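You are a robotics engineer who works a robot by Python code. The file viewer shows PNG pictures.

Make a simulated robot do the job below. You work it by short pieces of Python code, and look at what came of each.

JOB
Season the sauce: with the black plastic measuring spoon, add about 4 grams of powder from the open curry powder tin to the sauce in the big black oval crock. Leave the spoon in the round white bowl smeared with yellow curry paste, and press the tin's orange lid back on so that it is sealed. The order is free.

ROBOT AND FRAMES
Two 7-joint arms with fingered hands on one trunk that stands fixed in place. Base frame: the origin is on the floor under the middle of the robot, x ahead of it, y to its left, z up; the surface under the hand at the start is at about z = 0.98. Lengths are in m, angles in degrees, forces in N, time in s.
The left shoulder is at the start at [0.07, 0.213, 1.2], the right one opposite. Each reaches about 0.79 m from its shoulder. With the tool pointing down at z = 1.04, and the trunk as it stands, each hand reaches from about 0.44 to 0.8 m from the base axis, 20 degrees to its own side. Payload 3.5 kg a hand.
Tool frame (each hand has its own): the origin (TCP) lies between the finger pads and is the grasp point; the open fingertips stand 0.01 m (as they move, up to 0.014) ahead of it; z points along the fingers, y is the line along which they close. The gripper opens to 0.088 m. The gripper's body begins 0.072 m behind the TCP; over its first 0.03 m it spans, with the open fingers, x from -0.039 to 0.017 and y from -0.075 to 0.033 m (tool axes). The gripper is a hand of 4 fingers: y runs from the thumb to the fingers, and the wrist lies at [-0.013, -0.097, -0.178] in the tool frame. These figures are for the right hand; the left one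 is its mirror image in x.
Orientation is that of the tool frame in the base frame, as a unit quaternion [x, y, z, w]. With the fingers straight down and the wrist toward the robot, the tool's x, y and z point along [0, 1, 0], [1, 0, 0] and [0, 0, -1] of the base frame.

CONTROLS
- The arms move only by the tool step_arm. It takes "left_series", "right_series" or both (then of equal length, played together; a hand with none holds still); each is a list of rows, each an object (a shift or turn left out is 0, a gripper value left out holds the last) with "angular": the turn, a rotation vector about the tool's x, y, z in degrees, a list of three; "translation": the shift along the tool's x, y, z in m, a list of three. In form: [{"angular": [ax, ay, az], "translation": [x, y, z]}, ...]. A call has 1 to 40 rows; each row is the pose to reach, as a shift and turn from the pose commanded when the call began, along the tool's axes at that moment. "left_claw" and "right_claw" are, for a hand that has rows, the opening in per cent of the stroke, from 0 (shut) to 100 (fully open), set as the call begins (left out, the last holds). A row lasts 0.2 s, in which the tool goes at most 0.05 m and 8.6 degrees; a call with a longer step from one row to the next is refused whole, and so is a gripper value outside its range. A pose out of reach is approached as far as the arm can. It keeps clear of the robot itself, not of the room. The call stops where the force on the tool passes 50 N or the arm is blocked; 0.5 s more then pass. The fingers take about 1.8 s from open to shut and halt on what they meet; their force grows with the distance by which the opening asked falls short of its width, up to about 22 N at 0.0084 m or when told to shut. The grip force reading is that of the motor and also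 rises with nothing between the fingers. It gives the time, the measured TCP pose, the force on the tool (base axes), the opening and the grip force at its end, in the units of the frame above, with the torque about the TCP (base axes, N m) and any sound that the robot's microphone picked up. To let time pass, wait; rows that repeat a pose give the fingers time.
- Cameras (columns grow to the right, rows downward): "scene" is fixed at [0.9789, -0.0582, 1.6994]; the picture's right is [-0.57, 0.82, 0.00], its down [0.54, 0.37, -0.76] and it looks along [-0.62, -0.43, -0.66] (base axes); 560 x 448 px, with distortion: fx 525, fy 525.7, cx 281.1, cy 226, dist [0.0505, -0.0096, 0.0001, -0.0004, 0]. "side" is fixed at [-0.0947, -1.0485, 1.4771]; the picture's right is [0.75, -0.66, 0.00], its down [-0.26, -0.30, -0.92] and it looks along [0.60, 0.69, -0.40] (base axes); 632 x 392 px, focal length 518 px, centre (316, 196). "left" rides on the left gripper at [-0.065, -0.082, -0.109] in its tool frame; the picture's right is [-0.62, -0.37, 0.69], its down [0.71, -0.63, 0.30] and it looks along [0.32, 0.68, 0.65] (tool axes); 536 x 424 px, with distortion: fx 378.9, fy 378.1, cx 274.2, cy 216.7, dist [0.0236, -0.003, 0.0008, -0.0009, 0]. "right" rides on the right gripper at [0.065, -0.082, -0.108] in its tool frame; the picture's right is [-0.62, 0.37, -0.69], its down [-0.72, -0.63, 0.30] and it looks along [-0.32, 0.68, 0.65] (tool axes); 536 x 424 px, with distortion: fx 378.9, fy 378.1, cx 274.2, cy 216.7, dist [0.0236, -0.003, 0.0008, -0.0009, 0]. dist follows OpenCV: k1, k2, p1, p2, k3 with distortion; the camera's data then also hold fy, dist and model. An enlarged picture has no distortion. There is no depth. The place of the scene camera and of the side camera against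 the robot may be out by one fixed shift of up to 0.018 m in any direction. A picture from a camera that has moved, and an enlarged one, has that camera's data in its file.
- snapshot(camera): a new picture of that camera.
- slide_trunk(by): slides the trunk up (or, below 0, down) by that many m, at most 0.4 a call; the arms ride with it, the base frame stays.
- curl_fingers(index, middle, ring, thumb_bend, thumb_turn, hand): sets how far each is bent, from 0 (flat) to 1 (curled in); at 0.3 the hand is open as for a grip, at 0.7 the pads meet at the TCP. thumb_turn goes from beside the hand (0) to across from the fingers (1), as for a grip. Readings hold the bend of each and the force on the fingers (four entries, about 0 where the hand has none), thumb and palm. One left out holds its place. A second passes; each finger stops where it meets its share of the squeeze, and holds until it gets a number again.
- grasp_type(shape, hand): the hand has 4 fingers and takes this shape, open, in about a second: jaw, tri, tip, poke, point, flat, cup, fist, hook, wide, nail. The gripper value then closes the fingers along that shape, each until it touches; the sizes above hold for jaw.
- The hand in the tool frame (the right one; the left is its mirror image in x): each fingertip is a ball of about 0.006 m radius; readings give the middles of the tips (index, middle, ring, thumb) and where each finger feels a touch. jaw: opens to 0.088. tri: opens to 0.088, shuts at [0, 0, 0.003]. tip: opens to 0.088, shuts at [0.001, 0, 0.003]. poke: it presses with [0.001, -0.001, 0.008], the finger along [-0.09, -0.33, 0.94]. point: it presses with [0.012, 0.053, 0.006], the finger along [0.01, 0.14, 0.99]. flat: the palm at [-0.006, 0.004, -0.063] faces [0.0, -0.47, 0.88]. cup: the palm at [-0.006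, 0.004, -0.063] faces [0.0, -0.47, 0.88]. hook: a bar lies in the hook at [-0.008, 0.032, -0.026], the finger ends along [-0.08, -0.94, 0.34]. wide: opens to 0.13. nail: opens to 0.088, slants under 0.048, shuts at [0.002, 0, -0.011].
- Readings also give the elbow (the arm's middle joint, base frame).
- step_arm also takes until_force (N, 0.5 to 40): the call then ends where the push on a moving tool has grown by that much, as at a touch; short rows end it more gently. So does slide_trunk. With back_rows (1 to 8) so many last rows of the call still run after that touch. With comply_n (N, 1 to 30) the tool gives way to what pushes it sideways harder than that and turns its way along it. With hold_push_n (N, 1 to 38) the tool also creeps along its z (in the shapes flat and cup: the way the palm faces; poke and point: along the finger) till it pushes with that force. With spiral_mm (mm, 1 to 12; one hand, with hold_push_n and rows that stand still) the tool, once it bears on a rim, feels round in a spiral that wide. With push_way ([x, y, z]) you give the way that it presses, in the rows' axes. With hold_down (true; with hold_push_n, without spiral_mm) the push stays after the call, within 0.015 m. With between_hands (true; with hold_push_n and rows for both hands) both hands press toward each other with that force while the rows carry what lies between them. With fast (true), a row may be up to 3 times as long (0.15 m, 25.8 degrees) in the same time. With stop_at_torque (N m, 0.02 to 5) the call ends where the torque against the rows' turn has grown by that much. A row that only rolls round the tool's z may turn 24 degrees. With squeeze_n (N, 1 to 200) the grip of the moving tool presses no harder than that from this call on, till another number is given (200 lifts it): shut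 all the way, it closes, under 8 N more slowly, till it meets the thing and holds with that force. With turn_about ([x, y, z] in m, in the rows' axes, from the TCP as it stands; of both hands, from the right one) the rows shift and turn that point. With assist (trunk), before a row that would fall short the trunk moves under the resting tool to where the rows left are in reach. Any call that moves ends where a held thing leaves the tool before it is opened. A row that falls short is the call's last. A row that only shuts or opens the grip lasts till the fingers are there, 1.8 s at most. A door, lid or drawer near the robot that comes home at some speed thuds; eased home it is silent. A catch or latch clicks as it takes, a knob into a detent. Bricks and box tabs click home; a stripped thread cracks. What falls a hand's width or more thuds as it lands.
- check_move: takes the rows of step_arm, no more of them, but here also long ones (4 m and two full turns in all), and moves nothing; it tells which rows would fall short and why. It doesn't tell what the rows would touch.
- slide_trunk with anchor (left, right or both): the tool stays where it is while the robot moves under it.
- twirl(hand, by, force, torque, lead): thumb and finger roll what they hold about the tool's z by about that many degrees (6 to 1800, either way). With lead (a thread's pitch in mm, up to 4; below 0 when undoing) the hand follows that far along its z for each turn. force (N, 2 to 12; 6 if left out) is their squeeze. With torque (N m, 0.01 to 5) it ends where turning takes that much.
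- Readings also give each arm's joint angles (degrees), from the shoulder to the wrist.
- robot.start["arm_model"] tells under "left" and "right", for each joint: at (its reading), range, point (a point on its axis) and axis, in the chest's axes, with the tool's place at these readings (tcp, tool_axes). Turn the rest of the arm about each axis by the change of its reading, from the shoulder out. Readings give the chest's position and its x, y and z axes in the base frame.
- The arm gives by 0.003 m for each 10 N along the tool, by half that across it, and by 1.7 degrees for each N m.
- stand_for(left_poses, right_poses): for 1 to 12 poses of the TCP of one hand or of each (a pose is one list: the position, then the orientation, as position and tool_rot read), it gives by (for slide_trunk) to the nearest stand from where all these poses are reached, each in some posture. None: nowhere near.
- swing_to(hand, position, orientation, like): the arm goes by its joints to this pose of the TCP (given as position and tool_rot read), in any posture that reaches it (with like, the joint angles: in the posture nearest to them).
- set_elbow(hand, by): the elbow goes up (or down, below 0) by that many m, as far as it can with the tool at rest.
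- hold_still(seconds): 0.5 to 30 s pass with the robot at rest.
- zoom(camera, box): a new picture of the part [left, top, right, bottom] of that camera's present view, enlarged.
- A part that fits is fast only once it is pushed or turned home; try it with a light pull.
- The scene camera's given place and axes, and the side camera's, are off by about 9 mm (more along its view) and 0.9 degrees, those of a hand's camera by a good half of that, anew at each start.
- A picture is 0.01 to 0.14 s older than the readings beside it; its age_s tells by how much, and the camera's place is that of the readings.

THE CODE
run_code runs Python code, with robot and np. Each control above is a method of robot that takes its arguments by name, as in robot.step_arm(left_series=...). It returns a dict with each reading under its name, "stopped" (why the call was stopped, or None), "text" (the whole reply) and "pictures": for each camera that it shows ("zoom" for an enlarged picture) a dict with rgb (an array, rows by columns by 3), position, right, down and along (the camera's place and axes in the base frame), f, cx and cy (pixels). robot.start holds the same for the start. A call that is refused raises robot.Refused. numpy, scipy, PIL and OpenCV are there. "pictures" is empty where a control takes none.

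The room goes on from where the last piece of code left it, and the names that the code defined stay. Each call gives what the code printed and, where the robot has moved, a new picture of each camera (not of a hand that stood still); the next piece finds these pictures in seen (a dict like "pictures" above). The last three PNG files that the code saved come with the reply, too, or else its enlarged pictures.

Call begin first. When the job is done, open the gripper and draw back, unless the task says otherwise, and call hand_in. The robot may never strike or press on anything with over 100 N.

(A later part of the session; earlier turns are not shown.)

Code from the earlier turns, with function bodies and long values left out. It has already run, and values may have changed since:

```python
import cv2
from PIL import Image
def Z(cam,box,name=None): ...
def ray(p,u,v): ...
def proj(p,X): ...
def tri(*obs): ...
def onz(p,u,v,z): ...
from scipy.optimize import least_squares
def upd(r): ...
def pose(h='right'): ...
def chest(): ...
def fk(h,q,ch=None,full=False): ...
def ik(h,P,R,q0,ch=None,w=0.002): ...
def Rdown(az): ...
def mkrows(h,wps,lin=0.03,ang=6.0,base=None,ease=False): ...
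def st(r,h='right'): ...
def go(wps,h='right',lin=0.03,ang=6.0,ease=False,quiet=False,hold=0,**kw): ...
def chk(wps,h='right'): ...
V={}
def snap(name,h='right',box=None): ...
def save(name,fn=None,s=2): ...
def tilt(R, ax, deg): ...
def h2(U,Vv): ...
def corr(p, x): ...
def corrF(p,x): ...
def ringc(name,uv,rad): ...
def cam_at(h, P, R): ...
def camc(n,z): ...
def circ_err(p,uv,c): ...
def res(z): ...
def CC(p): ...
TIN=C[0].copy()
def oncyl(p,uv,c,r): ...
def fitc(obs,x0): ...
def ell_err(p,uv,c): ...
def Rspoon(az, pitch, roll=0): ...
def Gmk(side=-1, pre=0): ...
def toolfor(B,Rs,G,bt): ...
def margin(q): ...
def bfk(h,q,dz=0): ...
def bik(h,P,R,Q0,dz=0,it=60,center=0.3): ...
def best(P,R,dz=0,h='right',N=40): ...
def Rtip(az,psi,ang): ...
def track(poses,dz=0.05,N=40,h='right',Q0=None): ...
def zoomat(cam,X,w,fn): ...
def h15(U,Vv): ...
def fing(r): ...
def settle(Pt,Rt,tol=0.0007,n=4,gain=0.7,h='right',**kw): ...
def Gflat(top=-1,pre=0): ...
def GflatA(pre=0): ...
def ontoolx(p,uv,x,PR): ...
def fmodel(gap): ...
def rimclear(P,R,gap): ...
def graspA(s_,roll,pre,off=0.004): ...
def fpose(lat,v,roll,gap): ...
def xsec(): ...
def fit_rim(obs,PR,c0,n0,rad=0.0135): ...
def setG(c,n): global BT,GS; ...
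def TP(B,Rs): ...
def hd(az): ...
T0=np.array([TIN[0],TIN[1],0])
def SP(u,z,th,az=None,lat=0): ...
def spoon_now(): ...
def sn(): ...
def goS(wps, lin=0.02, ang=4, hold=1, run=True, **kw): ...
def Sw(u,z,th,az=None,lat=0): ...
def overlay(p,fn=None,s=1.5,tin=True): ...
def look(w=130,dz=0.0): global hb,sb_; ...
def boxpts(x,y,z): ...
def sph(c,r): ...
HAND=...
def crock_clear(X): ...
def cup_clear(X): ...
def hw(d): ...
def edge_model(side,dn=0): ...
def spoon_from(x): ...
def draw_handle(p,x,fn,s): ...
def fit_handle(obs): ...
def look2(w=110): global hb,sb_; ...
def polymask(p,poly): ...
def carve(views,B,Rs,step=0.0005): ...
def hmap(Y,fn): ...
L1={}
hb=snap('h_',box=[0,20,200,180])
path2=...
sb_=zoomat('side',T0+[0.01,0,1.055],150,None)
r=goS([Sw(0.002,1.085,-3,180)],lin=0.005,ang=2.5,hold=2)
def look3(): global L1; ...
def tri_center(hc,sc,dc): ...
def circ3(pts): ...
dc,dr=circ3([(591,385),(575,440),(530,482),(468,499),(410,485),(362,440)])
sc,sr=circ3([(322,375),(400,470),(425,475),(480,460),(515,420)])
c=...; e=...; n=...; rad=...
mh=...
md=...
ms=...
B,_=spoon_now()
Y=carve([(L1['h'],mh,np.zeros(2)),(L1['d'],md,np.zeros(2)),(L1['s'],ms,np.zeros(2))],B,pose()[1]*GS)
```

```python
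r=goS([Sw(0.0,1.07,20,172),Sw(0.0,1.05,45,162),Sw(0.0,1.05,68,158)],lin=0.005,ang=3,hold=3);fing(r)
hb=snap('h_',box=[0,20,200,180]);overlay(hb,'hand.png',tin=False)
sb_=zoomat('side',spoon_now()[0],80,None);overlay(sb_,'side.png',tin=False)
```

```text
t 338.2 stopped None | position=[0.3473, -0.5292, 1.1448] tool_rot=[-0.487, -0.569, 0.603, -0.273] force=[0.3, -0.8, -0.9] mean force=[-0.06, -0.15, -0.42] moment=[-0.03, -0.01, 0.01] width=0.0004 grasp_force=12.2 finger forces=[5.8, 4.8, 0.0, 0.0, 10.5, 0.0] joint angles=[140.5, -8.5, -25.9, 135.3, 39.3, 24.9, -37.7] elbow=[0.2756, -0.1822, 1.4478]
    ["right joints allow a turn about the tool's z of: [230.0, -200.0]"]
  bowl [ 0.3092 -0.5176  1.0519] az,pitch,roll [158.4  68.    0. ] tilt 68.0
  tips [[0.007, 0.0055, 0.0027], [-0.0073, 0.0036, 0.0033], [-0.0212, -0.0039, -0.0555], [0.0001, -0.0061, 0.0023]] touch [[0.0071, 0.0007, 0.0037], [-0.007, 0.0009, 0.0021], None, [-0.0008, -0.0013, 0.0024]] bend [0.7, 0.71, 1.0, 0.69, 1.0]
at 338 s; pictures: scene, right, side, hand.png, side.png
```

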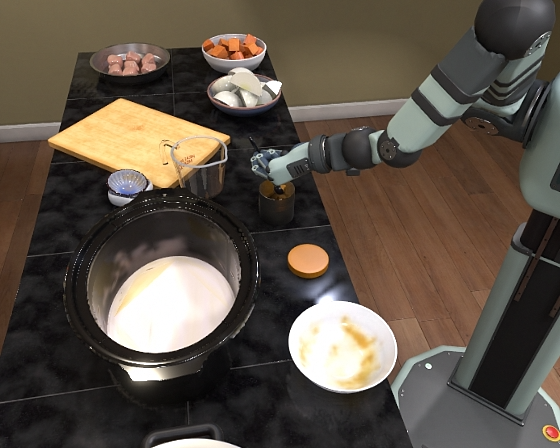

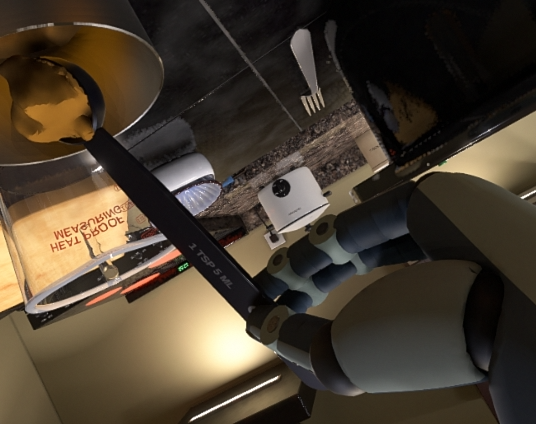

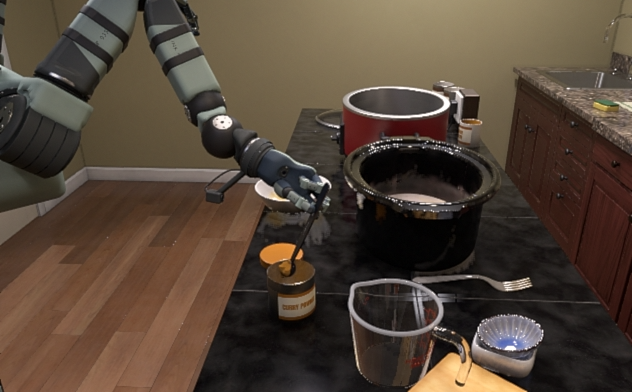

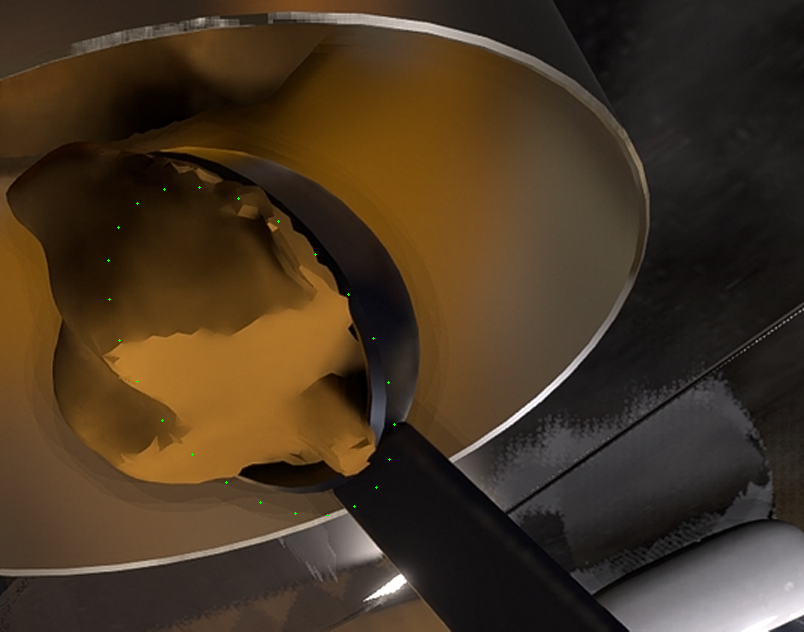

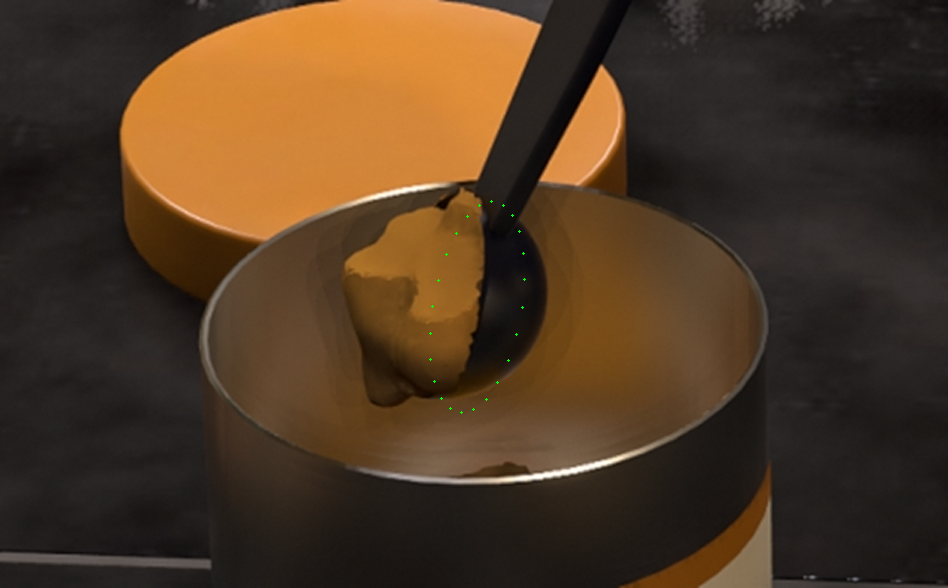

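```python
def fit_tin(obs,fixz=True):
    s=least_squares(lambda c:[circ_err(CC(p),uv,[c[0],c[1],1.0496,0.0354]) for p,l in obs for uv in l],TIN[:2]);return s.x,s.fun.round(1)
oh=(hb,[h15(*x) for x in[(648,200),(600,90),(480,35),(300,16),(130,36),(600,325),(520,417),(200,552),(40,573)]])
od=(sb_,[h15(*x) for x in[(203,340),(768,320),(260,245),(420,186),(650,205),(260,420),(450,480),(600,465),(700,415)]])
print(fit_tin([oh]),fit_tin([od]));t_,e=fit_tin([oh,od]);print(t_,e,t_-TIN[:2]);TIN[:2]=t_;T0=np.array([TIN[0],TIN[1],0])
dc,dr=circ3([(547,295),(530,240),(535,340),(505,377),(465,393)]);hc,hr=circ3([(230,150),(330,200),(400,285),(418,350),(407,415)])
print(dc,dr,hc,hr)
print('pred',proj(CC(sb_),spoon_now()[0])*1.5,proj(CC(hb),spoon_now()[0])*1.5)
```

```text
(array([ 0.3101, -0.5184]), array([-0. ,  6. ,  1.5, -1.6, -2.1, -6.5,  1.9, -0.5,  3.3])) (array([ 0.3099, -0.5186]), array([ 0.8,  1.1,  0.9,  0.5,  0.4, -0.5,  0.8,  1.1, -0.6]))
[ 0.3101 -0.5184] [ 0.1  6.1  1.6 -1.5 -2.1 -6.5  1.9 -0.6  3.3  0.9  1.   0.7  0.1 -0.  -0.2  1.3  1.5 -0.4] [ 0.0016 -0.0025]
[446.7562 295.0596] 99.84809397710633 [197.634 366.957] 217.33531979889864
pred [[476.0141 306.3054]] [[249.5333 360.2629]]
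at 338 s; pictures: none, as the robot has not moved
```

```python
setG([0.1004,-0.001,0.0100],[0.015,-0.993,-0.115])
r=goS([Sw(0.005,1.034,68,158),Sw(0.0235,1.034,68,158),Sw(0.0235,1.041,68,158)],lin=0.003,ang=3,hold=1,until_force=2.5);fing(r)
sb_=zoomat('side',spoon_now()[0],80,None);overlay(sb_,'side0.png')
r=goS([Sw(0.008,1.043,66,158)],lin=0.003,ang=3,hold=2);fing(r)
hb=snap('h_',box=[0,20,200,180]);overlay(hb,'hand.png',tin=False)
sb_=zoomat('side',spoon_now()[0],80,None);overlay(sb_,'side.png')
```

```text
t 342.1 stopped None | position=[0.3256, -0.5213, 1.1326] tool_rot=[-0.504, -0.548, 0.606, -0.279] force=[0.1, 0.3, -0.9] moment=[-0.01, 0.02, -0.04] width=0.0 grasp_force=11.8 finger forces=[5.7, 4.9, 0.0, 0.1, 10.5, 0.0] joint angles=[135.3, -11.1, -24.8, 139.5, 44.0, 27.0, -25.1] elbow=[0.2937, -0.1667, 1.4327]
    ["right joints allow a turn about the tool's z of: [220.0, -160.0]"]
  bowl [ 0.2879 -0.509   1.0398] az,pitch,roll [157.3  68.1  -0.2] tilt 68.1
  tips [[0.0078, 0.0045, 0.0029], [-0.0081, 0.0039, 0.0024], [-0.0212, -0.0039, -0.0555], [0.0001, -0.0061, 0.0023]] touch [[0.0084, 0.0011, 0.0035], [-0.0083, 0.0007, 0.0032], None, [0.0005, -0.0026, 0.0031]] bend [0.7, 0.71, 1.0, 0.7, 1.0]
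t 344.6 stopped None | position=[0.3431, -0.5272, 1.1342] tool_rot=[-0.494, -0.558, 0.61, -0.269] force=[-0.1, 0.5, 0.1] mean force=[0.63, -0.14, -0.2] moment=[-0.01, 0.01, -0.05] width=0.0 grasp_force=12.0 finger forces=[5.8, 4.8, 0.0, 0.1, 10.4, 0.1] joint angles=[137.0, -8.5, -24.9, 134.9, 42.2, 24.6, -33.0] elbow=[0.2901, -0.1807, 1.4393]
    ["right joints allow a turn about the tool's z of: [230.0, -210.0]"]
  bowl [ 0.3023 -0.514   1.0428] az,pitch,roll [157.8  66.1  -0. ] tilt 66.1
  tips [[0.0066, 0.0041, 0.0024], [-0.0081, 0.0039, 0.0024], [-0.0212, -0.0039, -0.0555], [0.0001, -0.0061, 0.0023]] touch [[0.0069, 0.0009, 0.0032], [-0.0079, 0.0, 0.0031], None, [-0.0003, -0.0019, 0.0024]] bend [0.71, 0.71, 1.0, 0.7, 1.0]
at 345 s; pictures: scene, right, side, side0.png, hand.png, side.png
```

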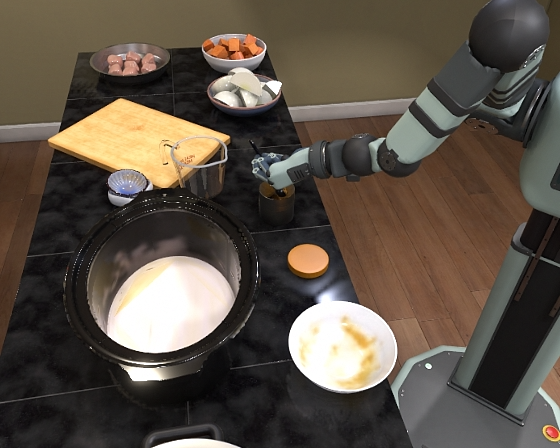

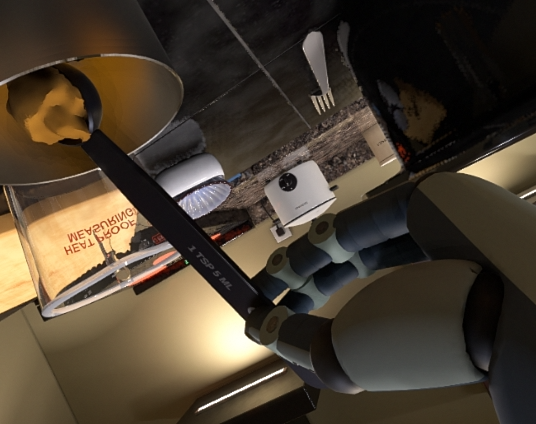

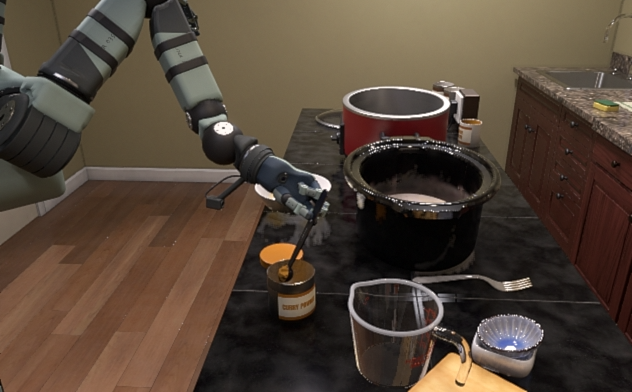

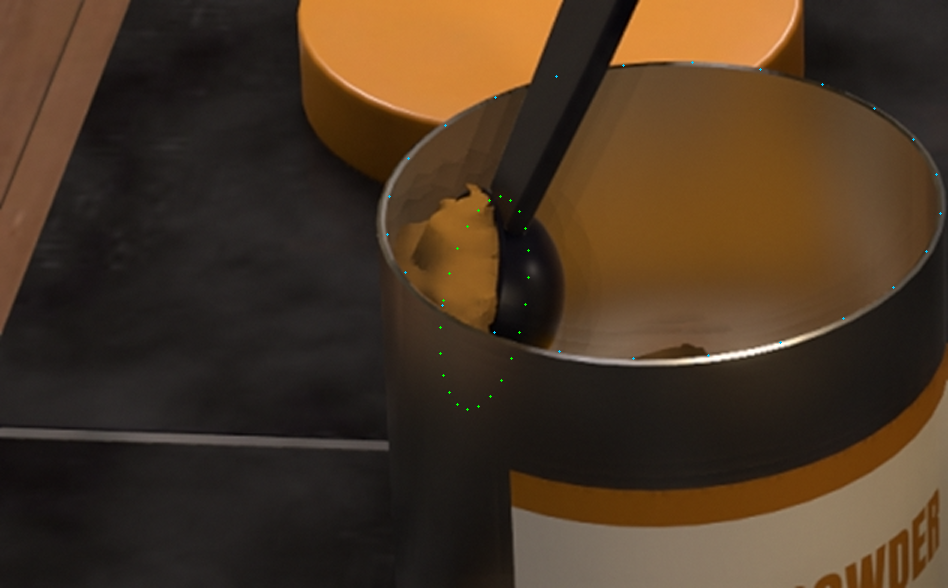

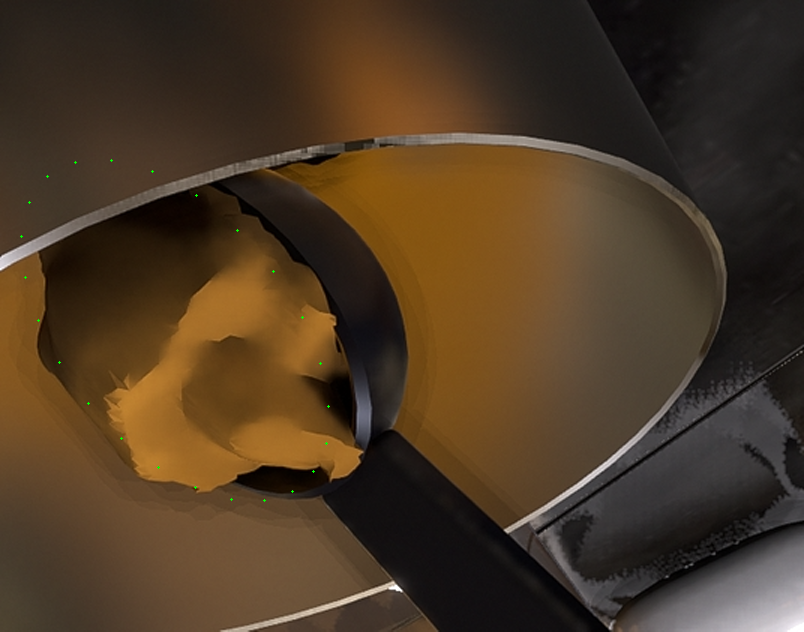

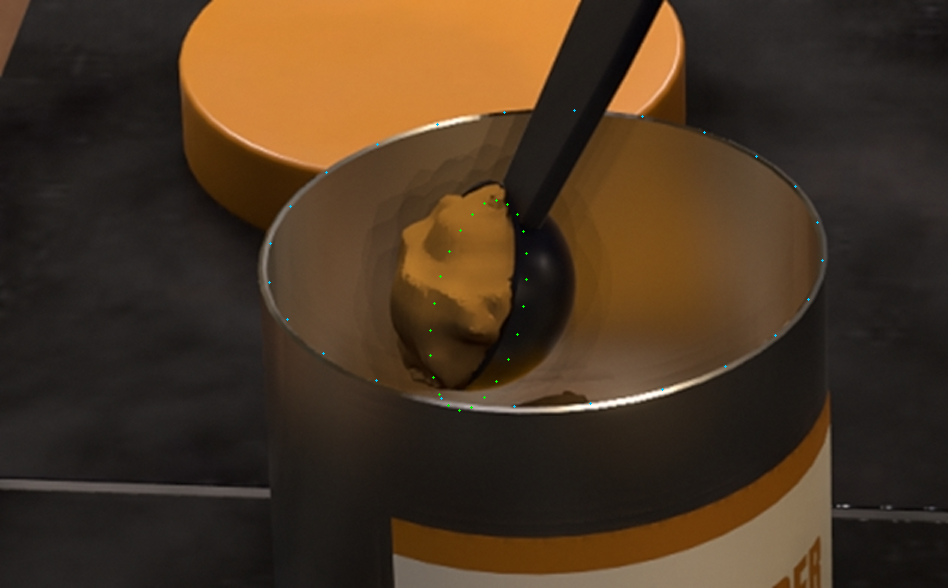

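```python
r=goS([Sw(0.004,1.05,45,162),Sw(0.003,1.068,20,172),Sw(0.002,1.082,0,180)],lin=0.005,ang=3,hold=2);fing(r)
look3()
```

```text
t 350.1 stopped None | position=[0.4085, -0.5153, 1.0791] tool_rot=[0.017, 0.747, -0.663, -0.03] force=[1.2, -0.3, 0.4] mean force=[0.14, 0.19, -0.37] moment=[-0.01, 0.0, 0.01] width=0.0 grasp_force=11.3 finger forces=[6.3, 5.2, 0.0, 0.0, 11.3, 0.0] joint angles=[130.4, -6.3, -26.4, 108.4, 23.3, -18.1, -107.7] elbow=[0.3132, -0.1934, 1.4131]
    ["right joints allow a turn about the tool's z of: [300.0, -90.0]"]
  bowl [ 0.3077 -0.5188  1.0812] az,pitch,roll [-179.8   -0.1   -0.2] tilt 0.2
  tips [[0.0066, 0.0041, 0.0024], [-0.0081, 0.0039, 0.0024], [-0.0212, -0.0039, -0.0555], [0.0001, -0.0061, 0.0023]] touch [[0.0077, 0.0011, 0.003], [-0.0075, 0.0015, 0.0032], None, [0.0008, -0.0019, 0.0031]] bend [0.71, 0.71, 1.0, 0.7, 1.0]
at 350 s; pictures: scene, right, side, hand.png, side.png, scene.png
```

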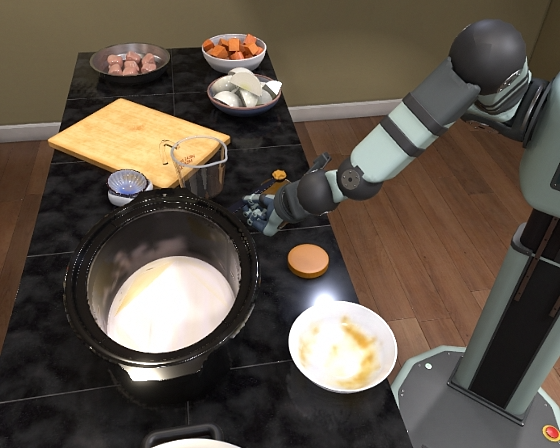

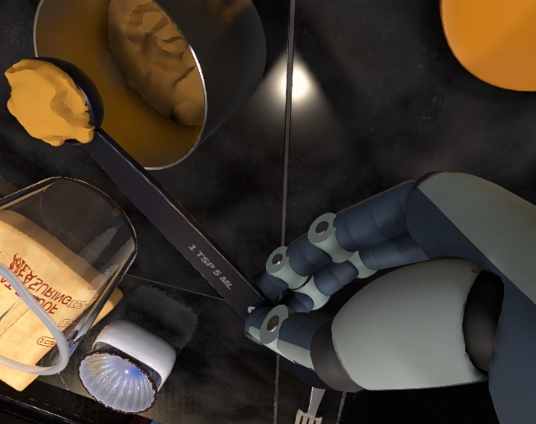

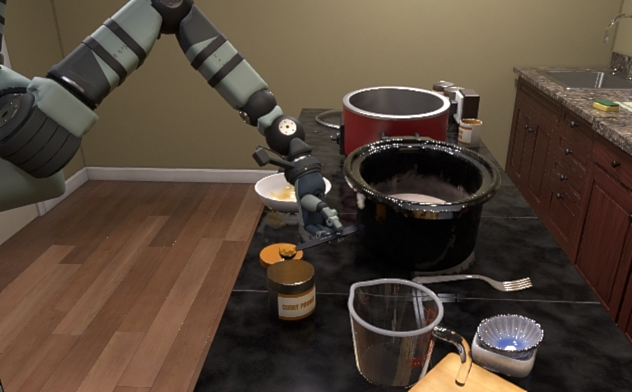

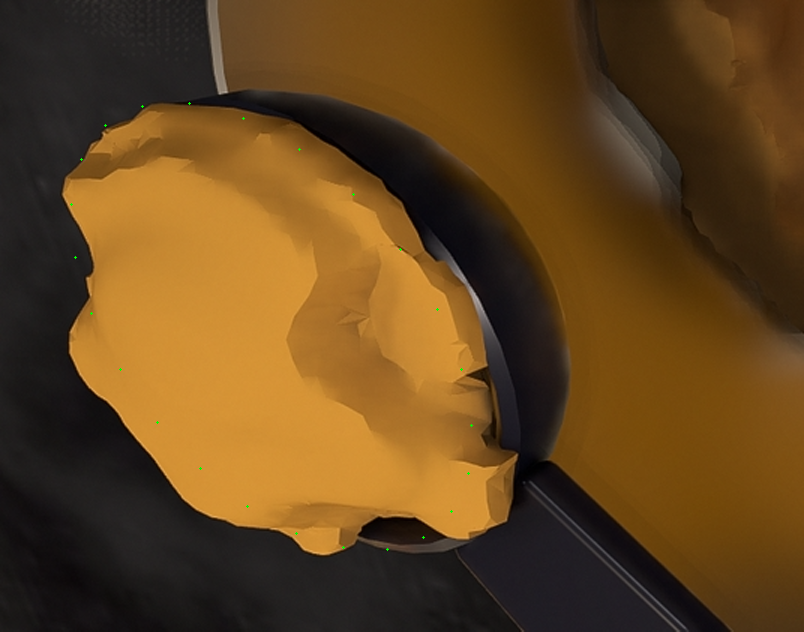

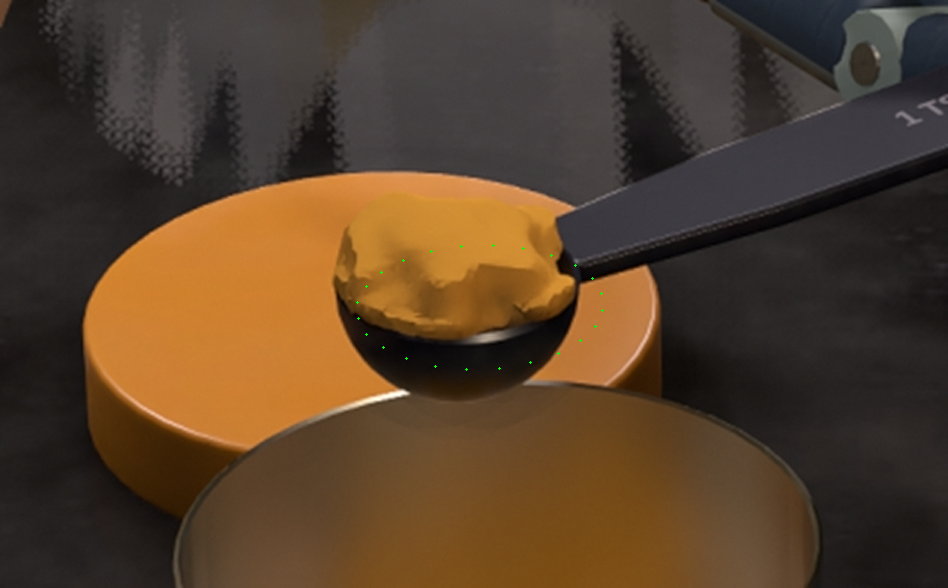

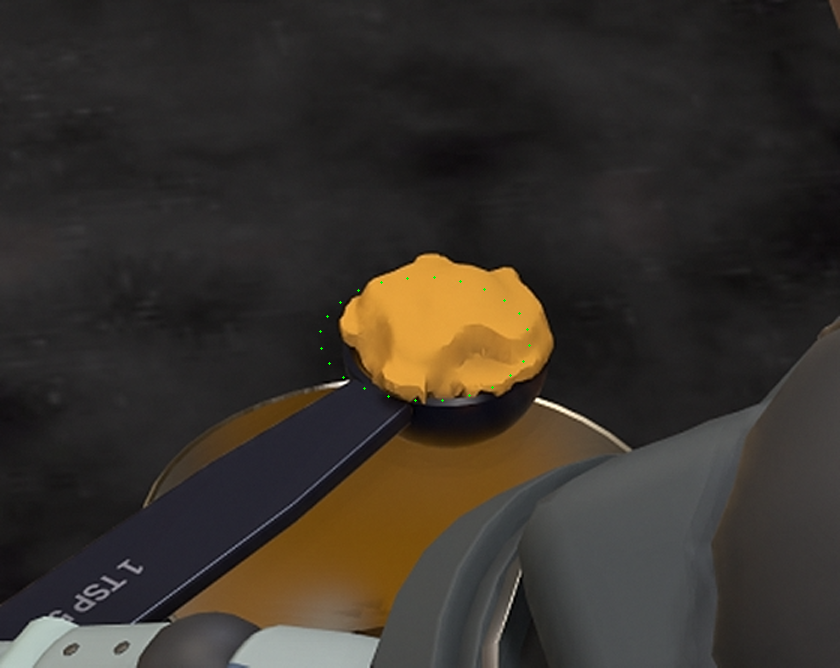

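```python
r=goS([Sw(0.003,1.068,20,172),Sw(0.002,1.05,45,160),Sw(0.008,1.036,70,152)],lin=0.006,ang=4,hold=0,quiet=True)
wipe=[Sw(0.012,1.029,72,152),Sw(0.026,1.029,72,152),Sw(0.026,1.042,72,152),Sw(0.012,1.042,72,152)]
chk([TP(*w) for w in wipe])
r=goS(wipe,lin=0.003,ang=3,hold=2,until_force=2.5);fing(r)
hb=snap('h_',box=[0,20,200,180]);overlay(hb,'hand.png',tin=False)
sb_=zoomat('side',spoon_now()[0],80,None);overlay(sb_,'side.png')
```

```text
bowl [ 0.3036 -0.5167  1.0356] az,pitch,roll [152.9  70.3   0.8] tilt 70.3
every row is in reach
right fingertips at the last pose, as now bent (base frame): [[0.332, -0.527, 1.13], [0.336, -0.53, 1.145], [0.354, -0.477, 1.165], [0.325, -0.524, 1.14]]
t 359.2 stopped None | position=[0.3303, -0.5254, 1.1387] tool_rot=[-0.544, -0.506, 0.611, -0.273] force=[-0.6, -0.3, -1.0] mean force=[0.2, 0.42, 0.12] moment=[0.01, 0.02, 0.02] width=0.0 grasp_force=12.4 finger forces=[5.5, 5.6, 0.0, 0.0, 11.0, 0.0] joint angles=[135.6, -7.5, -20.8, 135.1, 51.7, 20.5, -21.7] elbow=[0.2974, -0.1834, 1.4306]
    ["right joints allow a turn about the tool's z of: [230.0, -210.0]"]
  bowl [ 0.2995 -0.5124  1.0435] az,pitch,roll [151.7  71.9  -0.3] tilt 71.9
  tips [[0.0066, 0.0048, 0.0034], [-0.0081, 0.0039, 0.0024], [-0.0212, -0.0039, -0.0555], [0.0001, -0.0061, 0.0023]] touch [[0.0067, 0.0013, 0.003], [-0.0084, 0.0011, 0.0033], None, [-0.0009, -0.0021, 0.0022]] bend [0.7, 0.71, 1.0, 0.7, 1.0]
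at 359 s; pictures: scene, right, side, hand.png, side.png
```

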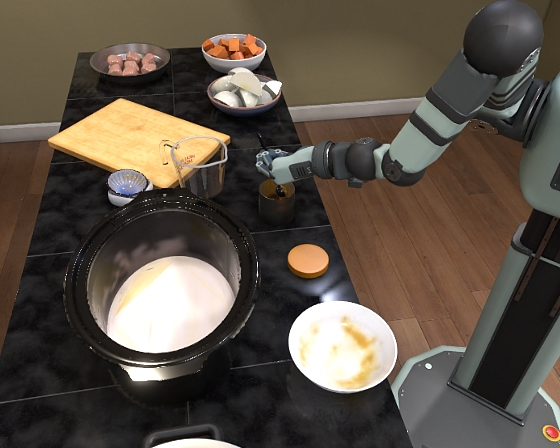

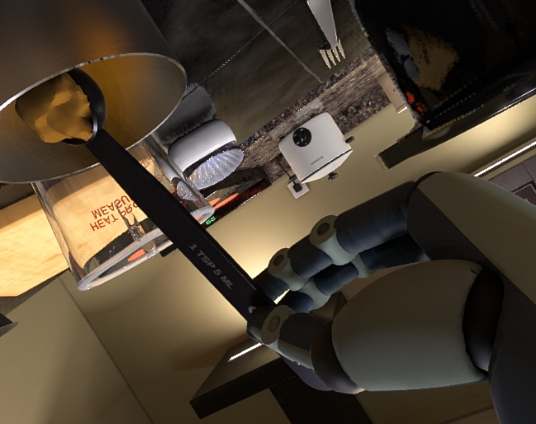

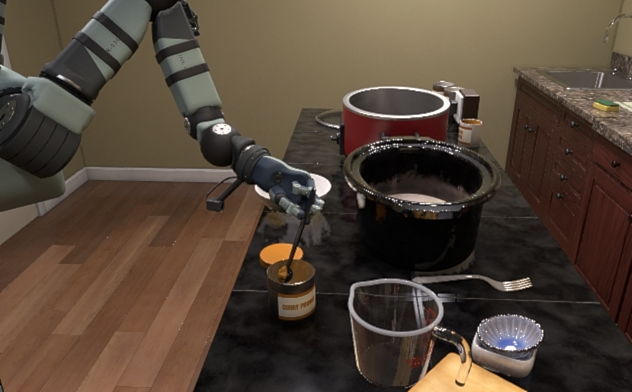

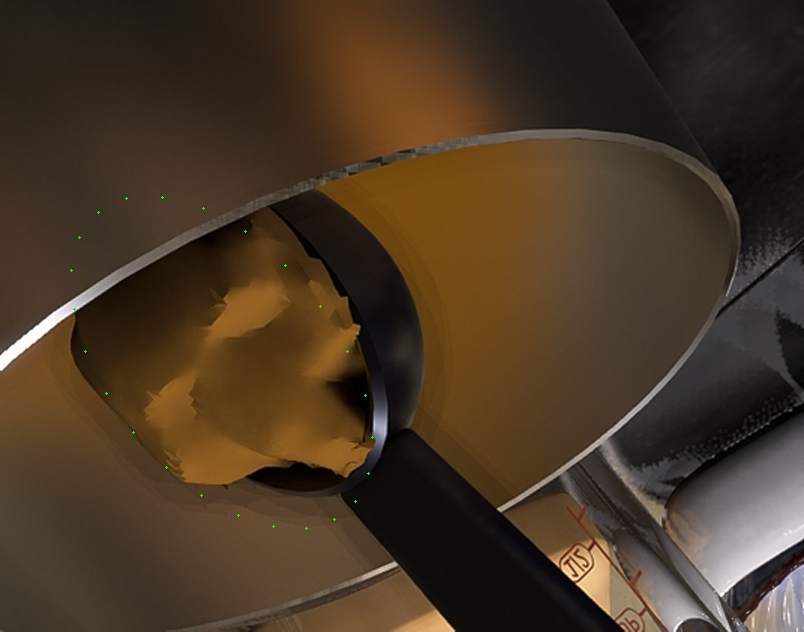

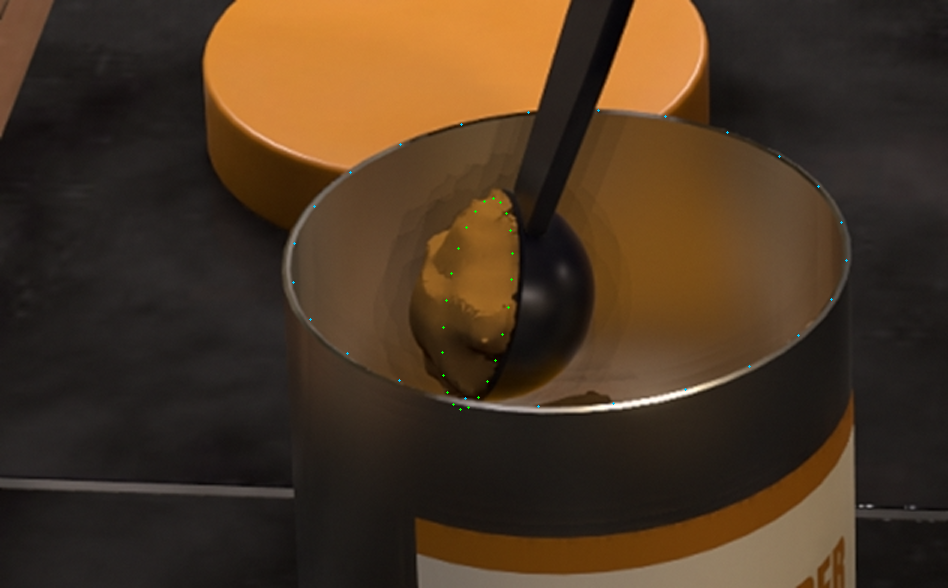

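```python
for az in(152,140,128,115):
    for th in(85,100):
        w=Sw(0.0,1.045,th,az);P_,R_=TP(*w);X=P_+R_.apply(HAND)
        print(az,th,'crock',crock_clear(X).round(3),'cup',cup_clear(X).round(3),'zmin',X[:,2].min().round(3),end=' ')
        print(robot.check_move(right_series=mkrows('right',[TP(*Sw(0.0,1.045,72,az)),(P_,R_)],0.05,8))['text'].split('\n')[0][:200])
```

```text
152 85 crock 0.095 cup 0.129 zmin 1.064 every row is in reach
152 100 crock 0.117 cup 0.14 zmin 1.038 every row is in reach
140 85 crock 0.083 cup 0.117 zmin 1.064 every row is in reach
140 100 crock 0.103 cup 0.131 zmin 1.038 every row is in reach
128 85 crock 0.072 cup 0.104 zmin 1.064 every row is in reach
128 100 crock 0.09 cup 0.123 zmin 1.038 every row is in reach
115 85 crock 0.06 cup 0.092 zmin 1.064 every row is in reach
115 100 crock 0.074 cup 0.113 zmin 1.038 every row is in reach
at 359 s; pictures: scene, side
```

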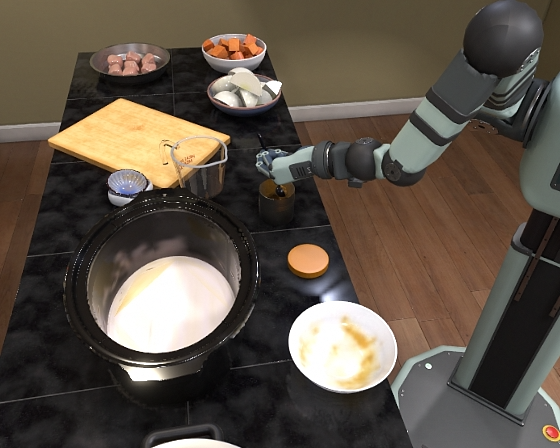

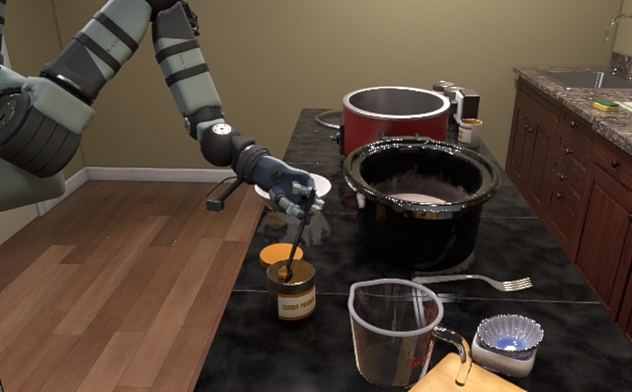

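```python
def crop(p): 
    u,v=proj(CC(p),spoon_now()[0])[0];u=int(np.clip(u,130,500));v=int(np.clip(v,130,260));return cv2.resize(p['rgb'][v-130:v+130,u-130:u+130],None,fx=1.5,fy=1.5,interpolation=cv2.INTER_CUBIC)
ims=[]
for th in(78,85):
    r=goS([Sw(-0.002,1.052,th,143)],lin=0.004,ang=2,hold=2,quiet=True)
    ims.append(crop(zoomat('side',spoon_now()[0],80,None)))
Image.fromarray(np.hstack(ims)).save('seq.png')
hb=snap('h_',box=[0,20,200,180]);overlay(hb,'hand.png',tin=False)
```

```text
bowl [ 0.3124 -0.5179  1.0518] az,pitch,roll [143.3  78.1   0.2] tilt 78.1
  bowl [ 0.3118 -0.5199  1.0511] az,pitch,roll [141.4  84.8  -1.6] tilt 84.8
at 362 s; pictures: scene, right, side, seq.png, hand.png
```

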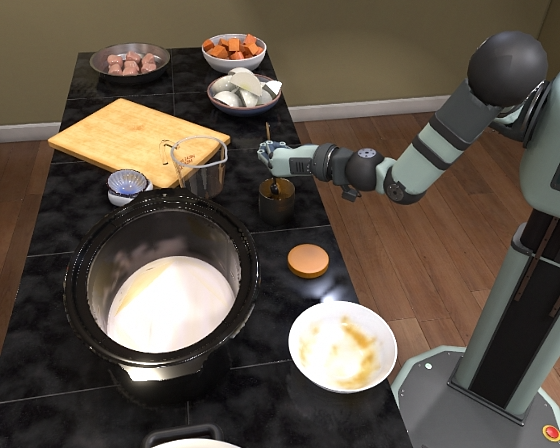

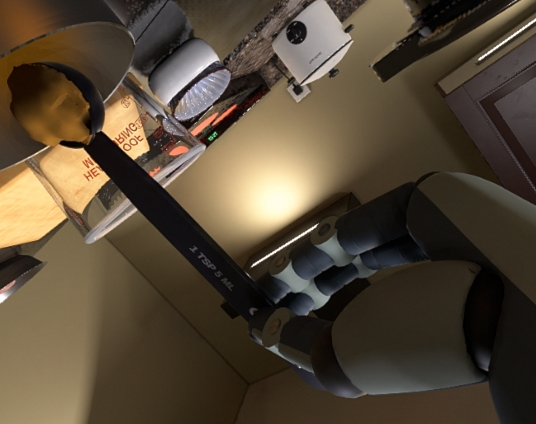

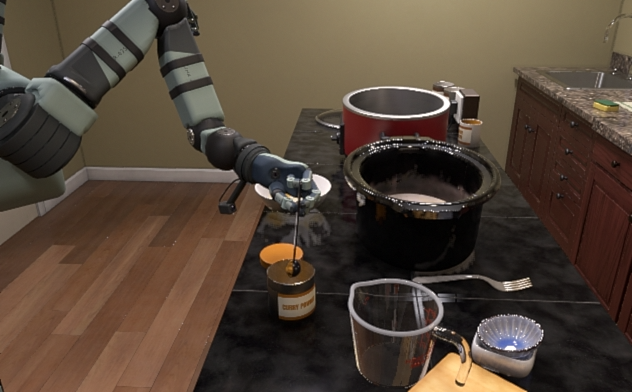

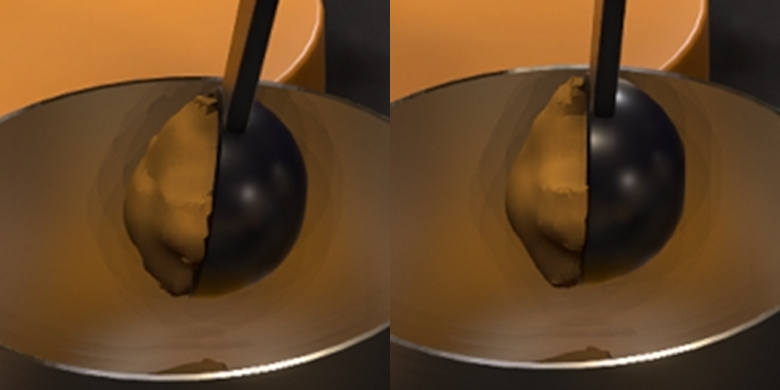

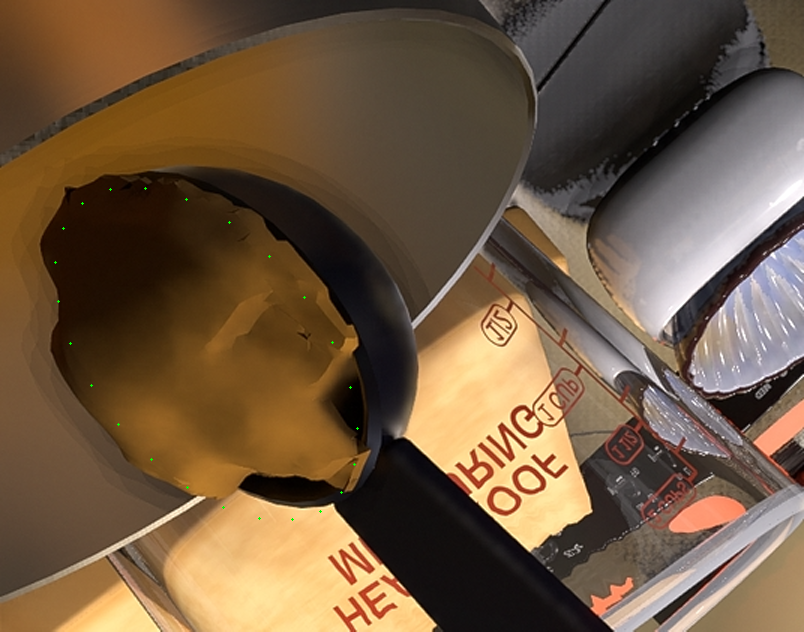

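```python
ims=[]
for th in(91,97):
    r=goS([Sw(-0.003,1.052,th,143)],lin=0.004,ang=2,hold=2,quiet=True)
    ims.append(crop(zoomat('side',spoon_now()[0],80,None)))
Image.fromarray(np.hstack(ims)).save('seq.png');st(r);fing(r)
hb=snap('h_',box=[0,20,200,180]);overlay(hb,'hand.png',tin=False)
```

```text
bowl [ 0.3106 -0.5203  1.0524] az,pitch,roll [-38.5  89.2 178.5] tilt 90.8
  bowl [ 0.3132 -0.5202  1.0534] az,pitch,roll [-37.   83.1 179.8] tilt 96.9
t 365.0 stopped None | position=[0.3069, -0.5115, 1.1537] tool_rot=[0.647, 0.33, -0.575, 0.376] force=[-1.2, -0.3, 0.0] mean force=[0.21, 0.54, -0.17] moment=[0.02, -0.01, 0.0] width=0.0012 grasp_force=12.3 finger forces=[5.6, 5.5, 0.0, 0.0, 11.1, 0.0] joint angles=[122.0, -12.8, -17.1, 136.5, 71.6, 9.7, 19.2] elbow=[0.3319, -0.1558, 1.3699]
    ["right joints allow a turn about the tool's z of: [200.0, -240.0]"]
  tips [[0.0057, 0.0041, 0.0026], [-0.0081, 0.0039, 0.0024], [-0.0212, -0.0039, -0.0555], [-0.001, -0.0065, 0.0022]] touch [[0.0057, 0.001, 0.0024], [-0.0083, 0.0, 0.002], None, [-0.0018, -0.0016, 0.0018]] bend [0.71, 0.71, 1.0, 0.69, 1.0]
at 365 s; pictures: scene, right, side, seq.png, hand.png
```

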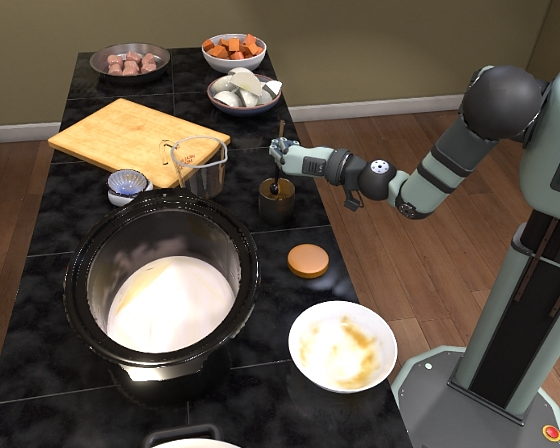

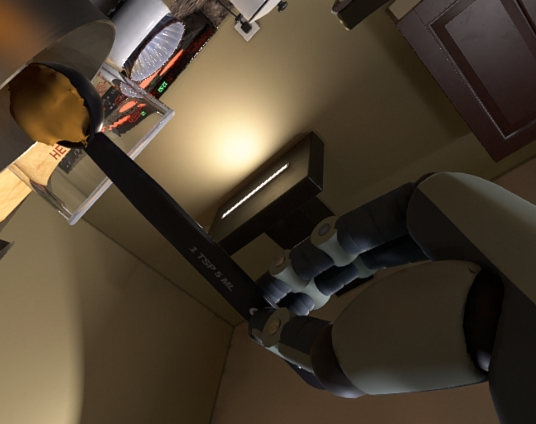

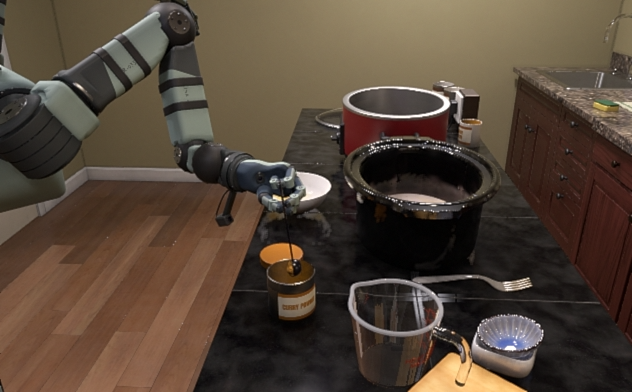

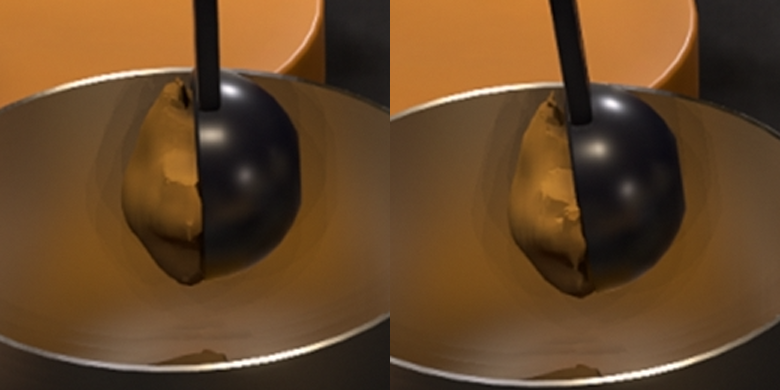

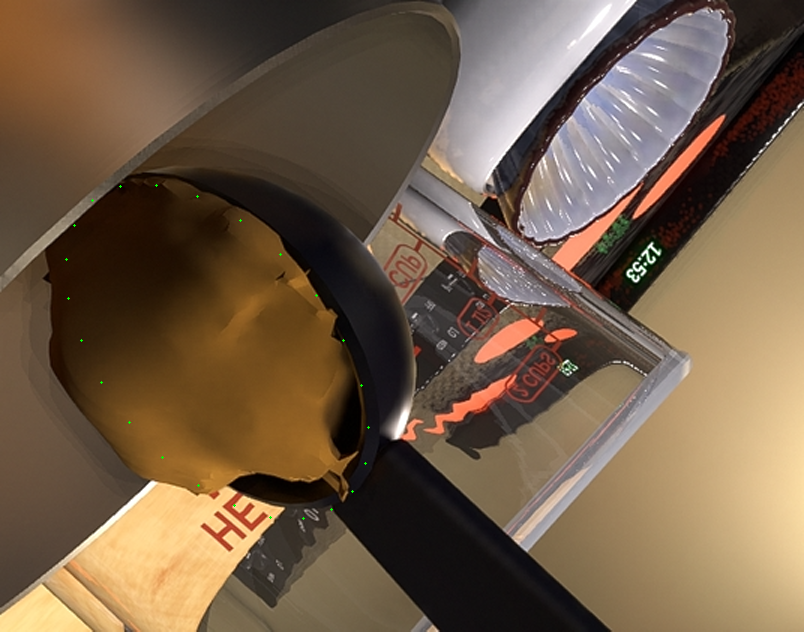

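```python
r=goS([Sw(-0.001,1.052,70,150)],lin=0.004,ang=4,hold=1,quiet=True)
g_=snap('g_',box=[190,250,330,360]);im=cv2.resize(g_['rgb'],None,fx=1.5,fy=1.5,interpolation=cv2.INTER_CUBIC)
im=np.clip((im/255.)**0.6*255,0,255).astype(np.uint8).copy();P,R=pose()
for x in(0,0.005,0.01,0.015):
    for z in(-0.005,0.003,0.011):
        u,v=(proj(CC(g_),P+R.apply([x,-0.002,z]))[0]+.5)*1.5;cv2.circle(im,(int(u),int(v)),2,(0,255,0),-1);cv2.putText(im,f'{x*1000:.0f},{z*1000:.0f}',(int(u)+3,int(v)),0,0.35,(0,255,0),1)
Image.fromarray(im).save('grip.png')
sb_=zoomat('side',P,60,'grip_side.png')
```

```text
bowl [ 0.3103 -0.5208  1.051 ] az,pitch,roll [150.1  70.1   0.1] tilt 70.1
at 367 s; pictures: scene, right, side, grip.png, grip_side.png
```

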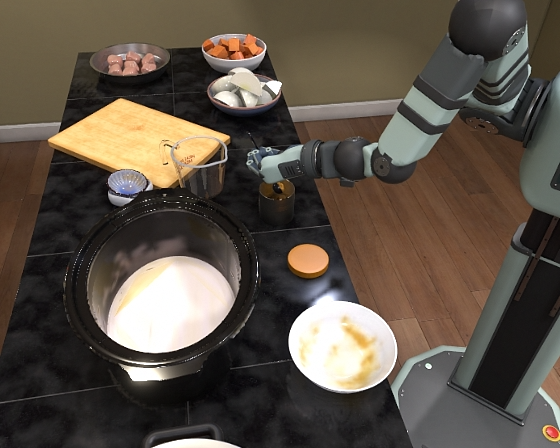

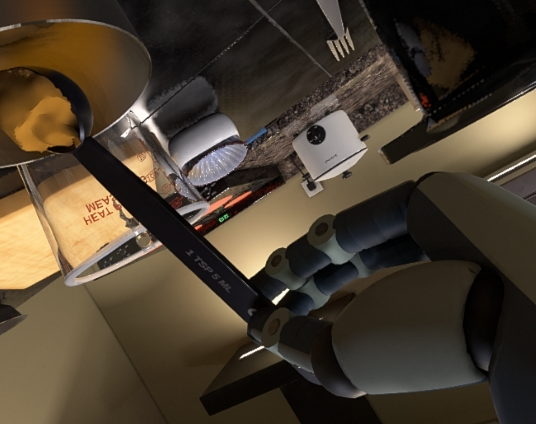

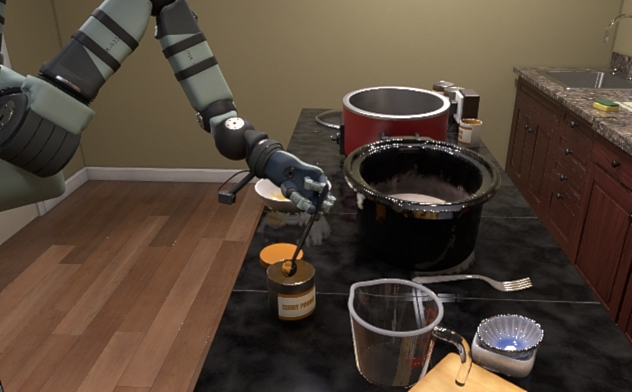

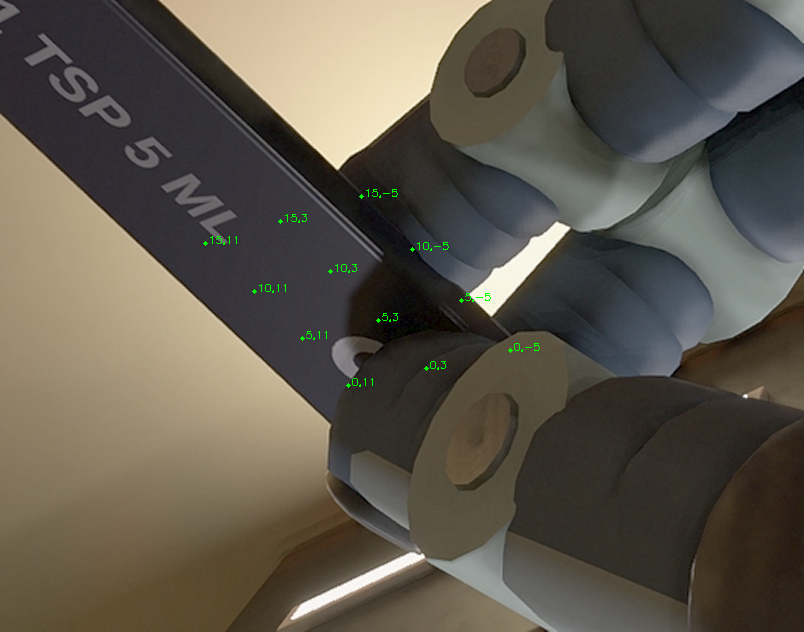

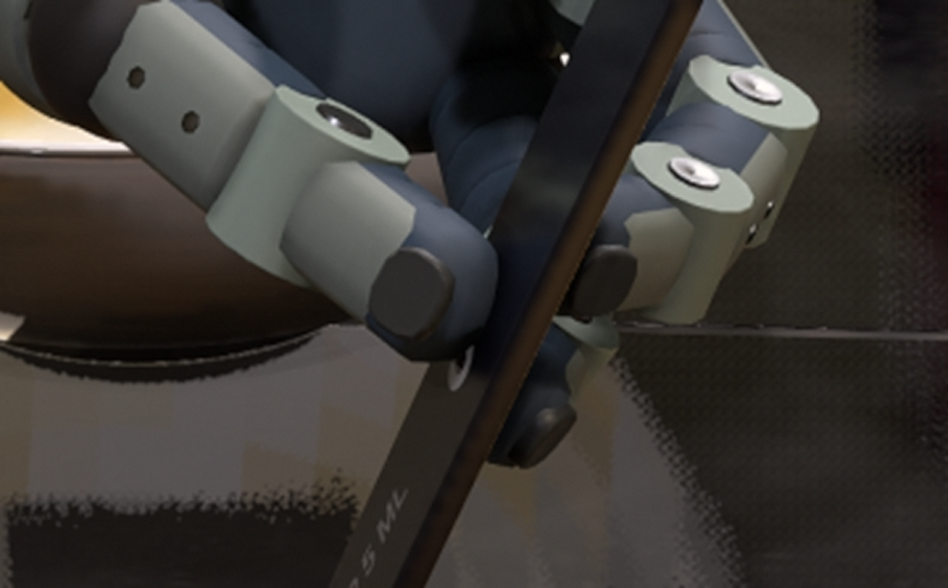

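```python
dump=[Sw(-0.004,1.055,95,138),Sw(-0.008,1.066,112,132),Sw(-0.010,1.072,124,128)]
for w in dump:
    P_,R_=TP(*w);X=P_+R_.apply(HAND);print('zmin',X[:,2].min().round(3),X[X[:,2].argmin()],crock_clear(X).round(3),cup_clear(X).round(3))
c_=chk([TP(*w) for w in dump])
if 'every row' in c_['text']:
    r=goS(dump[:2],lin=0.004,ang=3,hold=3,until_force=5);fing(r)
sb_=zoomat('side',spoon_now()[0],90,None);overlay(sb_,'side.png')
```

```text
zmin 1.056 [ 0.3139 -0.3688  1.0565] 0.092 0.127
zmin 1.038 [ 0.3349 -0.376   1.0378] 0.109 0.145
zmin 1.021 [ 0.3374 -0.3728  1.0207] 0.116 0.158
every row is in reach
right fingertips at the last pose, as now bent (base frame): [[0.29, -0.487, 1.152], [0.284, -0.481, 1.166], [0.315, -0.43, 1.172], [0.281, -0.477, 1.154]]
t 371.3 stopped None | position=[0.2949, -0.4939, 1.1594] tool_rot=[0.694, 0.172, -0.571, 0.404] force=[0.7, -1.3, 0.0] mean force=[0.06, 0.06, -0.06] moment=[0.02, 0.0, -0.01] width=0.0006 grasp_force=11.7 finger forces=[5.4, 5.5, 0.1, 0.1, 11.0, 0.1] joint angles=[114.6, -17.0, -18.0, 128.7, 75.9, -10.5, 28.2] elbow=[0.3377, -0.135, 1.3327]
    ["right joints allow a turn about the tool's z of: [180.0, -260.0]"]
  bowl [ 0.3167 -0.5232  1.0653] az,pitch,roll [ -48.4   67.7 -179.9] tilt 112.3
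  tips [[0.0069, 0.0036, 0.0033], [-0.0081, 0.0039, 0.0024], [-0.0212, -0.0039, -0.0555], [-0.001, -0.0065, 0.0022]] touch [[0.0065, 0.0007, 0.0028], [-0.0078, 0.0004, 0.0023], None, [-0.0006, -0.002, 0.0019]] bend [0.71, 0.71, 1.0, 0.7, 1.0]
at 371 s; pictures: scene, right, side, side.png
```

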